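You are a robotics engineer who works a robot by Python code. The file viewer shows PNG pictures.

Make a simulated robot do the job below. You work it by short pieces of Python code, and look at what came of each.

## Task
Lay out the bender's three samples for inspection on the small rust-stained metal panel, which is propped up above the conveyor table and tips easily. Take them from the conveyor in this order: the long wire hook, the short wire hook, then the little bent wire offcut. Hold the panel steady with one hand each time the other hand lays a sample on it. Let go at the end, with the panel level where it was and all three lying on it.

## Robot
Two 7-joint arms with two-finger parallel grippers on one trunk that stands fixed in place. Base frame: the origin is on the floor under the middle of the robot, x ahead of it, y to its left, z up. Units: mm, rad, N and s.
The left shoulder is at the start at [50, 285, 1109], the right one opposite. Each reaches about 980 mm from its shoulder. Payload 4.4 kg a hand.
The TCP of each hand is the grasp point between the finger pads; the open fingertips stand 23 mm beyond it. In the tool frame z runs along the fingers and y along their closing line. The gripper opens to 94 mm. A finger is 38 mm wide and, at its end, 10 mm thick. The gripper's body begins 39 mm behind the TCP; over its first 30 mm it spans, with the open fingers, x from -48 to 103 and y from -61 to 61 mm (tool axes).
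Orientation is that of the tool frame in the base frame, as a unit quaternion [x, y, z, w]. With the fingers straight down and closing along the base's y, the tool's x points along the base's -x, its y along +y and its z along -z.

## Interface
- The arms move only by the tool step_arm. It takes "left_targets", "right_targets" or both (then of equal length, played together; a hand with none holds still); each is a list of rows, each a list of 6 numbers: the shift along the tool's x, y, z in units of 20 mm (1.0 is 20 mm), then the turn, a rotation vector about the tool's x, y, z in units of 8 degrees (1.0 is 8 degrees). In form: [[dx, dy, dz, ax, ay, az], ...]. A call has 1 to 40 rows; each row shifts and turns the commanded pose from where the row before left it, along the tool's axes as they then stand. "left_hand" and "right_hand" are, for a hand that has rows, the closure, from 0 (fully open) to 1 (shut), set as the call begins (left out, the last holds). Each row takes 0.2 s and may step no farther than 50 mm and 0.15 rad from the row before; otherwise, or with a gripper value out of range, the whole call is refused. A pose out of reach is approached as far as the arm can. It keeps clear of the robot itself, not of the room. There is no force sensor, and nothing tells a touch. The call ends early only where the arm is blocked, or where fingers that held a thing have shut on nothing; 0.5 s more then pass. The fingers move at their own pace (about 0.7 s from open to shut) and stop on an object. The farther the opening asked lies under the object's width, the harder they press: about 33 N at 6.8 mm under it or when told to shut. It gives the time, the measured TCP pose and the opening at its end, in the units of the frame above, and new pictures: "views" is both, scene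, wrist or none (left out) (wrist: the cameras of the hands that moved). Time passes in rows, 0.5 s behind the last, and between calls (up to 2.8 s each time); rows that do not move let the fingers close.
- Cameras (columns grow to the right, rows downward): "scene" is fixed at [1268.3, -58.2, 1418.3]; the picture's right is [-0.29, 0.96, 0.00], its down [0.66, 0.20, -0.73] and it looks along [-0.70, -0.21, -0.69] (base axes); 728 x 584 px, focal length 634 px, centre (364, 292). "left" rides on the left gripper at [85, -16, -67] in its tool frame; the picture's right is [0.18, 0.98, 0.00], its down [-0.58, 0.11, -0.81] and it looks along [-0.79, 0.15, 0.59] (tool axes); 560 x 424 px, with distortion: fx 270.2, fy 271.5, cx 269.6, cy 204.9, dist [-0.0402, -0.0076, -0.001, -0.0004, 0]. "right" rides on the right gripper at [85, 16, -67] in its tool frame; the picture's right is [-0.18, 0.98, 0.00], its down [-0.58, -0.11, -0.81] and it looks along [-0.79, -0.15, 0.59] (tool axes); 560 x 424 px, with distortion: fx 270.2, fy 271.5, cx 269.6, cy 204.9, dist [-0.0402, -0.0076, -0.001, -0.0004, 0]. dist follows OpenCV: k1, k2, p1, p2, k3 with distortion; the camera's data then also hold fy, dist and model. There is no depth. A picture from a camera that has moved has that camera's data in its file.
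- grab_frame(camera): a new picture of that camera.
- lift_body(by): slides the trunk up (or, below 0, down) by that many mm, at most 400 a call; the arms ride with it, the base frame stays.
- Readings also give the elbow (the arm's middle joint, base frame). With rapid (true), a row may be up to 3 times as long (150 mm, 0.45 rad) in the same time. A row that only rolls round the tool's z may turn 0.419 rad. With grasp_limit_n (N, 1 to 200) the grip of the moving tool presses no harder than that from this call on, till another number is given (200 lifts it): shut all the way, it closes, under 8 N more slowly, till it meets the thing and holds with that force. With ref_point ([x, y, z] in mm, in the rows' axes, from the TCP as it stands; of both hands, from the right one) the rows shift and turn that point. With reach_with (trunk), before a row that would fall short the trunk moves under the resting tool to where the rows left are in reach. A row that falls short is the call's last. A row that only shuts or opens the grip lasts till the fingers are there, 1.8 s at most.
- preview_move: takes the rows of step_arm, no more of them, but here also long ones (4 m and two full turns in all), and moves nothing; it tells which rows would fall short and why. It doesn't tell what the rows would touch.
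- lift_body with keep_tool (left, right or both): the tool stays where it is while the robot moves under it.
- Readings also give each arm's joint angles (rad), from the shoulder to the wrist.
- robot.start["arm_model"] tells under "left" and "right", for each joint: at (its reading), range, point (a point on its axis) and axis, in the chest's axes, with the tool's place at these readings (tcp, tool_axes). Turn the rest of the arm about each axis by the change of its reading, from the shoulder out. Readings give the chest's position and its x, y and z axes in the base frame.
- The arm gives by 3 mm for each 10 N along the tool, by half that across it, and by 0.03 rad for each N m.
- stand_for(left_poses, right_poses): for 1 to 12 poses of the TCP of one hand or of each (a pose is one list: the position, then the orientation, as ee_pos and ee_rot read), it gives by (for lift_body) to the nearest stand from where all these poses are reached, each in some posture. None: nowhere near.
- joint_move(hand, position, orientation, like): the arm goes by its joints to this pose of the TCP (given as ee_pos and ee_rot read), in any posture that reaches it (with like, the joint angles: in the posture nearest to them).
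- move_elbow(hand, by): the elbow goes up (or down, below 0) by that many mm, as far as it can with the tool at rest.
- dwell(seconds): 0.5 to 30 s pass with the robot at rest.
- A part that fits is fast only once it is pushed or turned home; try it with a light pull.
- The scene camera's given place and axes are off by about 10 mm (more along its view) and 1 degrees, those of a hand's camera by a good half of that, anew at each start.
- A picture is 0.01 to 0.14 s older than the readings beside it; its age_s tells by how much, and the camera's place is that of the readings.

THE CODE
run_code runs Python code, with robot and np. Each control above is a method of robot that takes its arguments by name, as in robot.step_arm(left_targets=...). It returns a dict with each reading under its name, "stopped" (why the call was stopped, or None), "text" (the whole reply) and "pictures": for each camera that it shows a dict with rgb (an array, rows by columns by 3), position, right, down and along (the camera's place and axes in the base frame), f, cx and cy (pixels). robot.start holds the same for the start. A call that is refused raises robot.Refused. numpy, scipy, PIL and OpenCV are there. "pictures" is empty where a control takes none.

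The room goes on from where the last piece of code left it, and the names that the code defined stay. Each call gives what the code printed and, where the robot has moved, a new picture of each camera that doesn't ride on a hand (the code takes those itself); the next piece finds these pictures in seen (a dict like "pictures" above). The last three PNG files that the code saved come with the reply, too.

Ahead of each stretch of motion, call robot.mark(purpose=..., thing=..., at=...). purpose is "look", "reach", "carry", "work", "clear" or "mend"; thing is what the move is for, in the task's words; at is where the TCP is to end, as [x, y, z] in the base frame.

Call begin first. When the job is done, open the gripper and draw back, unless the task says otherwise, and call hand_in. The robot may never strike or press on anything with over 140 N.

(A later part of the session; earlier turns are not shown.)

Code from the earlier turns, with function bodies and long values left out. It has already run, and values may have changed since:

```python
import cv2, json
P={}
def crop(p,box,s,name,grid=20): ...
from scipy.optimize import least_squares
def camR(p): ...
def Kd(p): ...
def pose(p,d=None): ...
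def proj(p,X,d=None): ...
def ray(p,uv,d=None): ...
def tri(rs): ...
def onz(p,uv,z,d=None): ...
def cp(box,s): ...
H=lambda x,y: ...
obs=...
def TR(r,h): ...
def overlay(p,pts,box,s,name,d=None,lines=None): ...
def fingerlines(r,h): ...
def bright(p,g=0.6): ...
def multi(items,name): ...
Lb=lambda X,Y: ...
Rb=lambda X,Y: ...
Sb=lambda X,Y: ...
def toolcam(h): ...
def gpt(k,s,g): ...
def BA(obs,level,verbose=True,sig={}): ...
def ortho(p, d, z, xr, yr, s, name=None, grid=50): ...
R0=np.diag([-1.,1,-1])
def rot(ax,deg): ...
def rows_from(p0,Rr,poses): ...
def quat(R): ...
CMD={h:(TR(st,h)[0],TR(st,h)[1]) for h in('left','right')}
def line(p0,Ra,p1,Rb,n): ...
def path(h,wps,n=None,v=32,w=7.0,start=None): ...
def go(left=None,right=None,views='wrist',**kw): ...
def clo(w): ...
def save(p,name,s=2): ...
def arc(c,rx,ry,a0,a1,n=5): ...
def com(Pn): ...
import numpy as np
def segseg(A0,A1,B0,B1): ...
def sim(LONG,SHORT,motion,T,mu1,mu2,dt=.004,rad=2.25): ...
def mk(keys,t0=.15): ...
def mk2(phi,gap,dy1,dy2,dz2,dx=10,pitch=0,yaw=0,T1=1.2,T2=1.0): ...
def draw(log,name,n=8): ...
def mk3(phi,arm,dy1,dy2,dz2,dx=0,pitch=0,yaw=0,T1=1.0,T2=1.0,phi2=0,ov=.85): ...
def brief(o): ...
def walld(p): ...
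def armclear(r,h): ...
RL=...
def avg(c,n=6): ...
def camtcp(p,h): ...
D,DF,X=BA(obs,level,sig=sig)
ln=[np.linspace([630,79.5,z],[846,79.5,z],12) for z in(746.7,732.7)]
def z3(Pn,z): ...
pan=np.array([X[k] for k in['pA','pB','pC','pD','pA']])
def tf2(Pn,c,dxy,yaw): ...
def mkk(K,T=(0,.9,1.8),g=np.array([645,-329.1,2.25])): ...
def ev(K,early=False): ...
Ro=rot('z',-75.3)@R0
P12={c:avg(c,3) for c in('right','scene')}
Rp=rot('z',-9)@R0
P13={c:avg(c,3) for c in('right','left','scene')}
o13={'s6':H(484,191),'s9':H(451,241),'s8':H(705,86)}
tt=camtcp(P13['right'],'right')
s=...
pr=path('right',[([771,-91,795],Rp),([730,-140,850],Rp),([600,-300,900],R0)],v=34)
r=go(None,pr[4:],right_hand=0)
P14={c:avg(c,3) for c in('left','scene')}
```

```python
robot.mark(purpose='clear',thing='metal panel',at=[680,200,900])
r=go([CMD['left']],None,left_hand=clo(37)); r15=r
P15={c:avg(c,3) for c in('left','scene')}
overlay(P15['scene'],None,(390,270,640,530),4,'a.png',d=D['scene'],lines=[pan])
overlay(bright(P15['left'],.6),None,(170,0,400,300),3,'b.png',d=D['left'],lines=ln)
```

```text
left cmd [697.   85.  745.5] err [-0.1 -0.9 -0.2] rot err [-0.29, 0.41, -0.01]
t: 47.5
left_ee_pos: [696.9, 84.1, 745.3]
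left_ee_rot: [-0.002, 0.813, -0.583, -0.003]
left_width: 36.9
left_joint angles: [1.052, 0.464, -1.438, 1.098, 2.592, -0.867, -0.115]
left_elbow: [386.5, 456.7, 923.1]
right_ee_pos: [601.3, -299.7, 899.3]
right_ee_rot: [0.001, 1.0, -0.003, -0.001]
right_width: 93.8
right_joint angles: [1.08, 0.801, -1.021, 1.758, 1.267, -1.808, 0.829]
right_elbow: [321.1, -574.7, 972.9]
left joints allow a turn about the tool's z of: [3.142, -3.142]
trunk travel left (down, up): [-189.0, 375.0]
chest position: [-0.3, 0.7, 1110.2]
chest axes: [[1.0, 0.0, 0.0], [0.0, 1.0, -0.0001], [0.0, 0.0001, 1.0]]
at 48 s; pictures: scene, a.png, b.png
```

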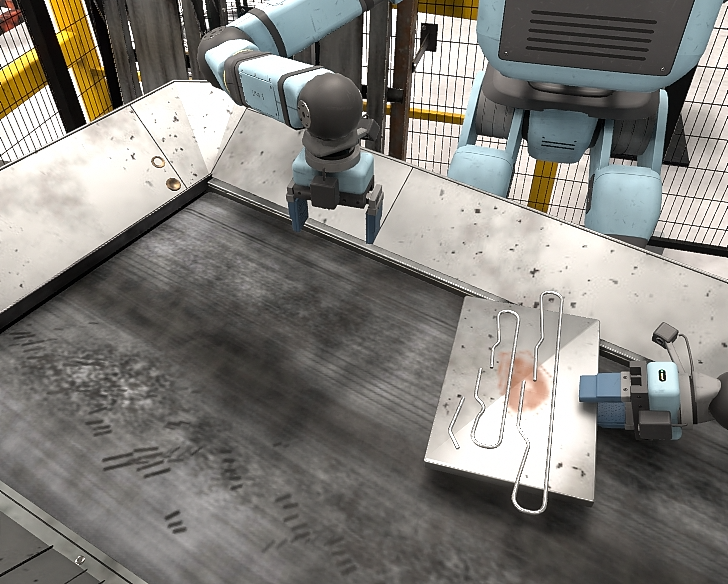

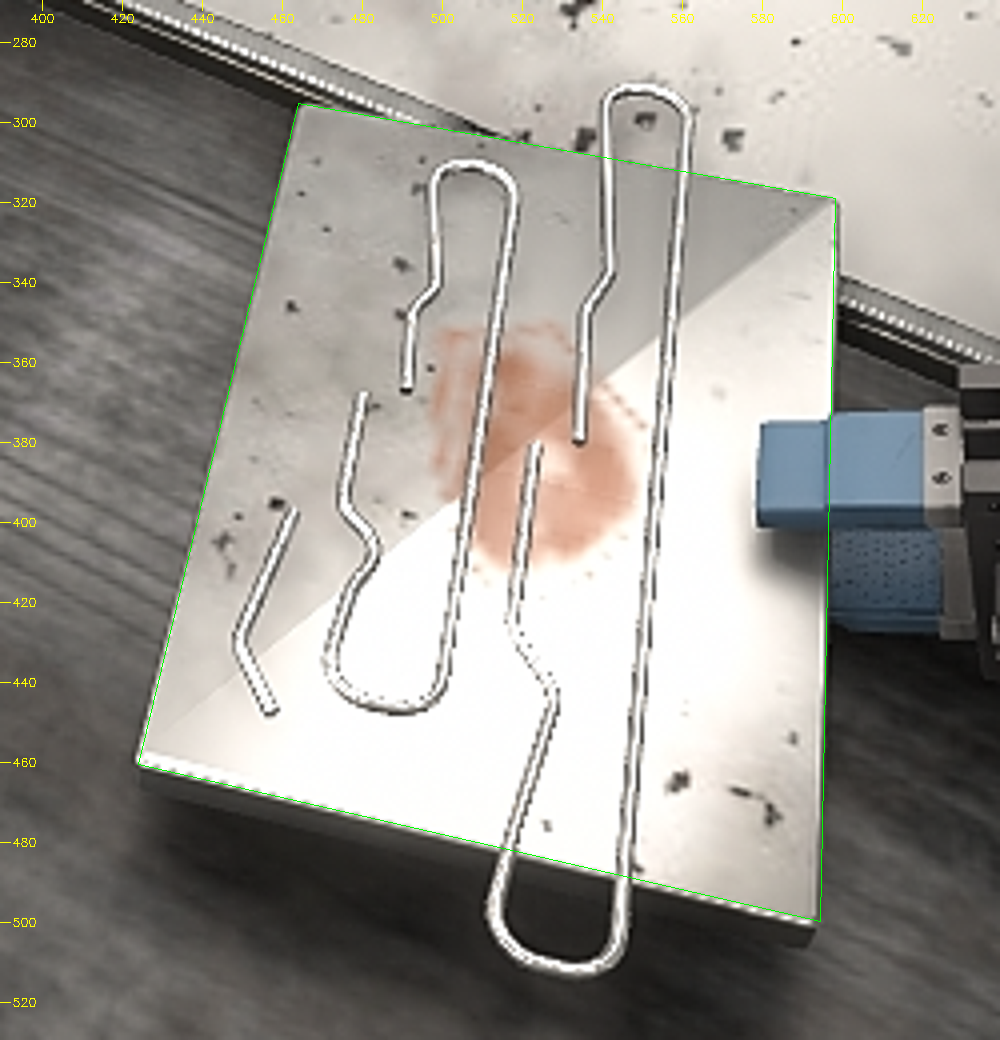

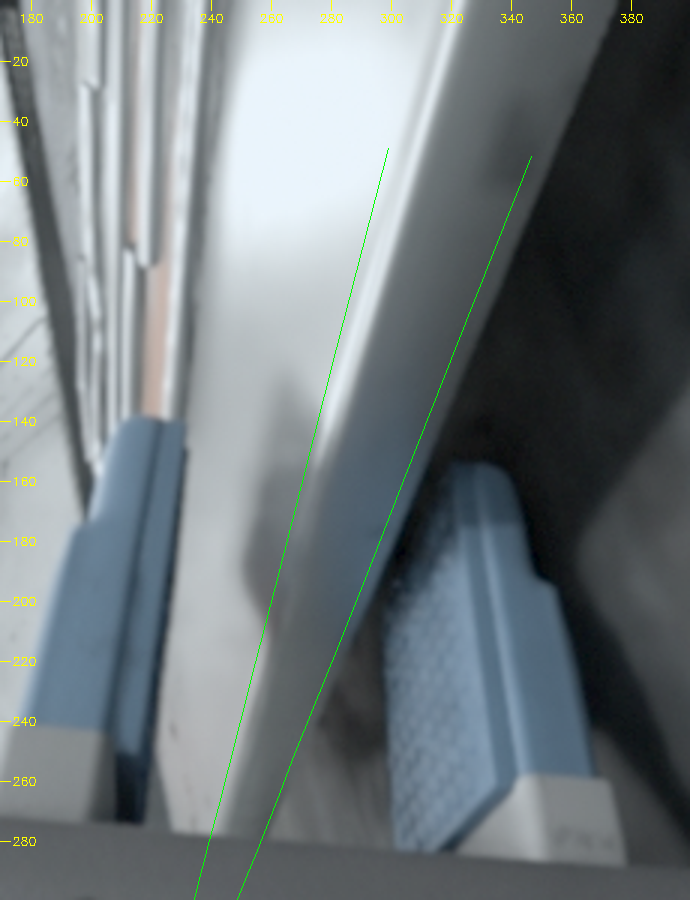

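```python
robot.mark(purpose='clear',thing='metal panel',at=[690,190,930])
pl=path('left',[([706,112,756],RL),([714,140,815],RL),([690,190,930],rot('x',-55)@R0)],v=30)
for p,_ in pl: print(p)
k=next(i for i,(p,_) in enumerate(pl) if p[2]>830)+1
r=go(pl[:k],None,views='none'); print(armclear(r,'left'))
r=go(pl[k:],None,left_hand=0); print(armclear(r,'left'))
P16={c:avg(c,4) for c in('left','scene')}
overlay(P16['scene'],None,(390,270,640,530),4,'a.png',d=D['scene'],lines=[pan])
g0=cv2.cvtColor(P['scene']['rgb'],cv2.COLOR_RGB2GRAY);g1=cv2.cvtColor(P16['scene']['rgb'],cv2.COLOR_RGB2GRAY)
ks=['pB','pC','pD','s3','s7','s9']; p0=np.array([obs[k]['scene'] for k in ks],np.float32)
p1,_,_=cv2.calcOpticalFlowPyrLK(g0,g1,p0,None,winSize=(9,9),maxLevel=0); print(dict(zip(ks,(p1-p0).astype(float).round(2).tolist())))
```

```text
[700.   93.7 747.5]
[705.4 110.1 754.6]
[710.8 125.6 777.1]
[713.6 135.3 803.4]
[713.7 146.5 829.3]
[711.3 157.9 854.9]
[706.5 169.1 880.4]
[699.4 179.8 905.5]
[693.4 186.7 921.9]
[690. 190. 930.]
left cmd [711.3 157.9 854.9] err [ 1.1 -1.6 -1.6] rot err [0.08, -0.12, 0.22]
t: 49.3
left_ee_pos: [712.4, 156.3, 853.3]
left_ee_rot: [-0.001, 0.826, -0.563, 0.002]
left_width: 36.9
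left_joint angles: [1.145, 0.623, -1.326, 1.241, 2.452, -0.972, 0.108]
left_elbow: [374.3, 513.3, 969.0]
right_ee_pos: [601.2, -299.6, 899.3]
right_ee_rot: [0.0, 1.0, -0.003, -0.001]
right_width: 93.8
right_joint angles: [1.08, 0.801, -1.021, 1.758, 1.267, -1.81, 0.829]
right_elbow: [321.1, -574.7, 972.9]
left joints allow a turn about the tool's z of: [3.316, -2.967]
trunk travel left (down, up): [-189.0, 375.0]
chest position: [-0.3, 0.7, 1110.0]
chest axes: [[1.0, 0.0, -0.0001], [0.0, 1.0, 0.0], [0.0001, 0.0, 1.0]]
140.76035381717728
left cmd [690. 190. 930.] err [ 0.5 -0.8 -0.4] rot err [0.08, 0.21, 0.15]
t: 50.6
left_ee_pos: [690.5, 189.2, 929.6]
left_ee_rot: [-0.002, 0.887, -0.461, -0.001]
left_width: 93.6
left_joint angles: [1.363, 0.745, -1.454, 1.424, 2.286, -1.004, 0.391]
left_elbow: [366.7, 555.6, 1043.4]
right_ee_pos: [601.5, -299.5, 899.1]
right_ee_rot: [0.001, 1.0, -0.002, -0.001]
right_width: 93.8
right_joint angles: [1.082, 0.799, -1.019, 1.758, 1.267, -1.81, 0.829]
right_elbow: [324.1, -574.8, 974.8]
left joints allow a turn about the tool's z of: [3.491, -2.967]
trunk travel left (down, up): [-189.0, 375.0]
chest position: [-0.7, 0.8, 1109.1]
chest axes: [[1.0, 0.0, 0.0], [0.0, 1.0, 0.0002], [0.0, -0.0002, 1.0]]
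230.1490893114669
{'pB': [0.01, 0.43], 'pC': [-0.87, 0.24], 'pD': [-0.77, -0.16], 's3': [0.18, 0.02], 's7': [-0.58, 0.19], 's9': [-0.34, -0.2]}
at 51 s; pictures: scene, a.png
```

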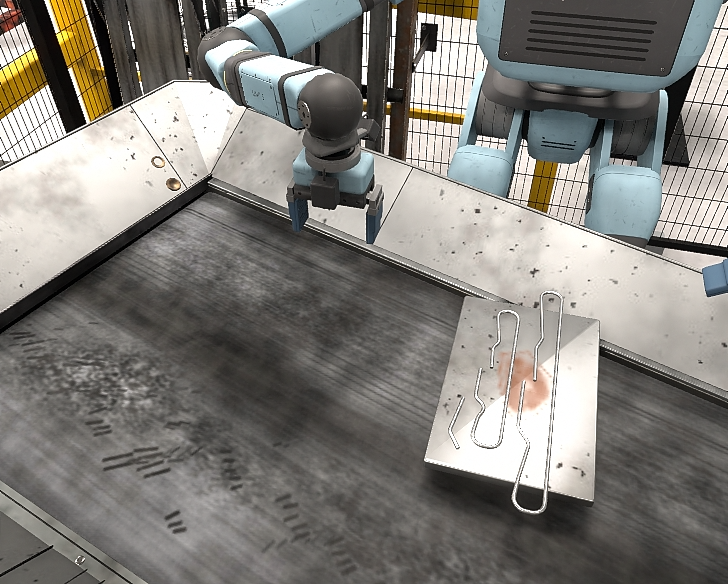

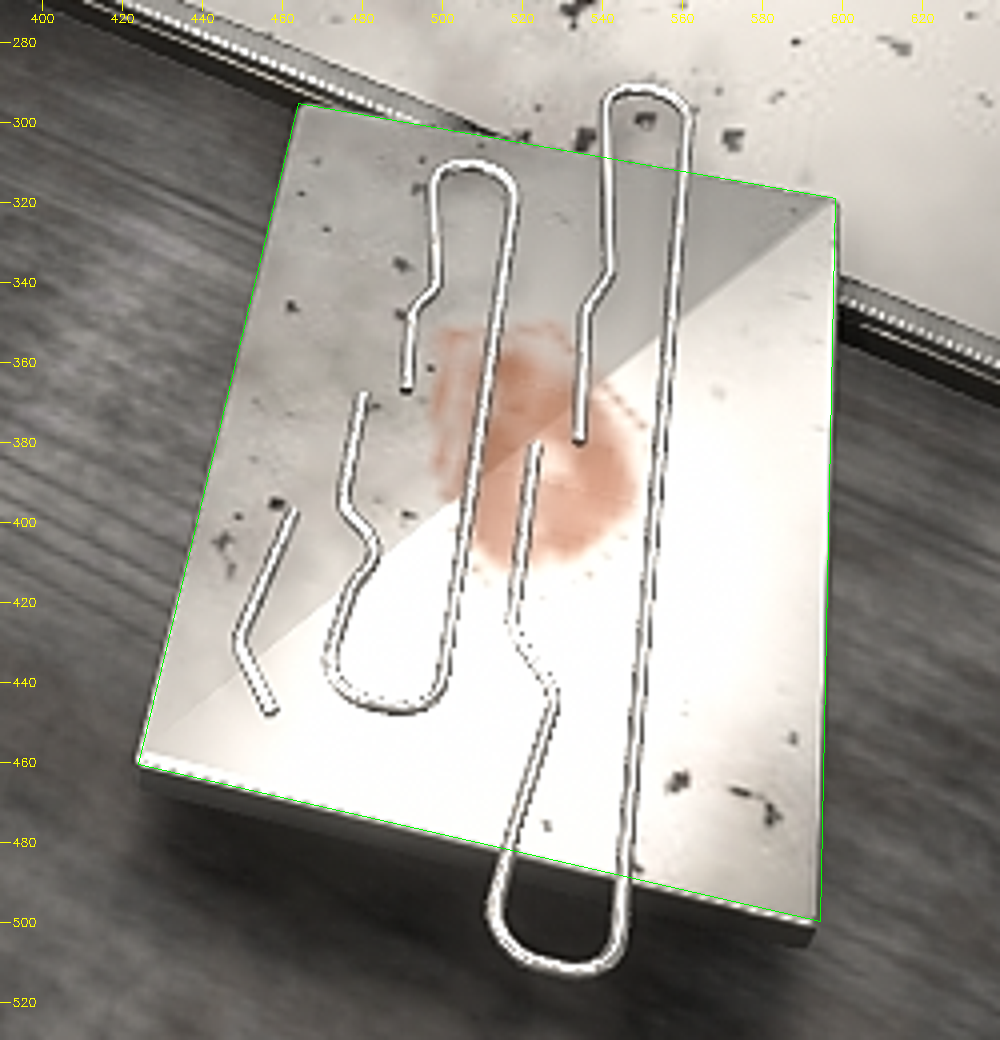

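Request:
hand_in()

```text
Handed in.
```

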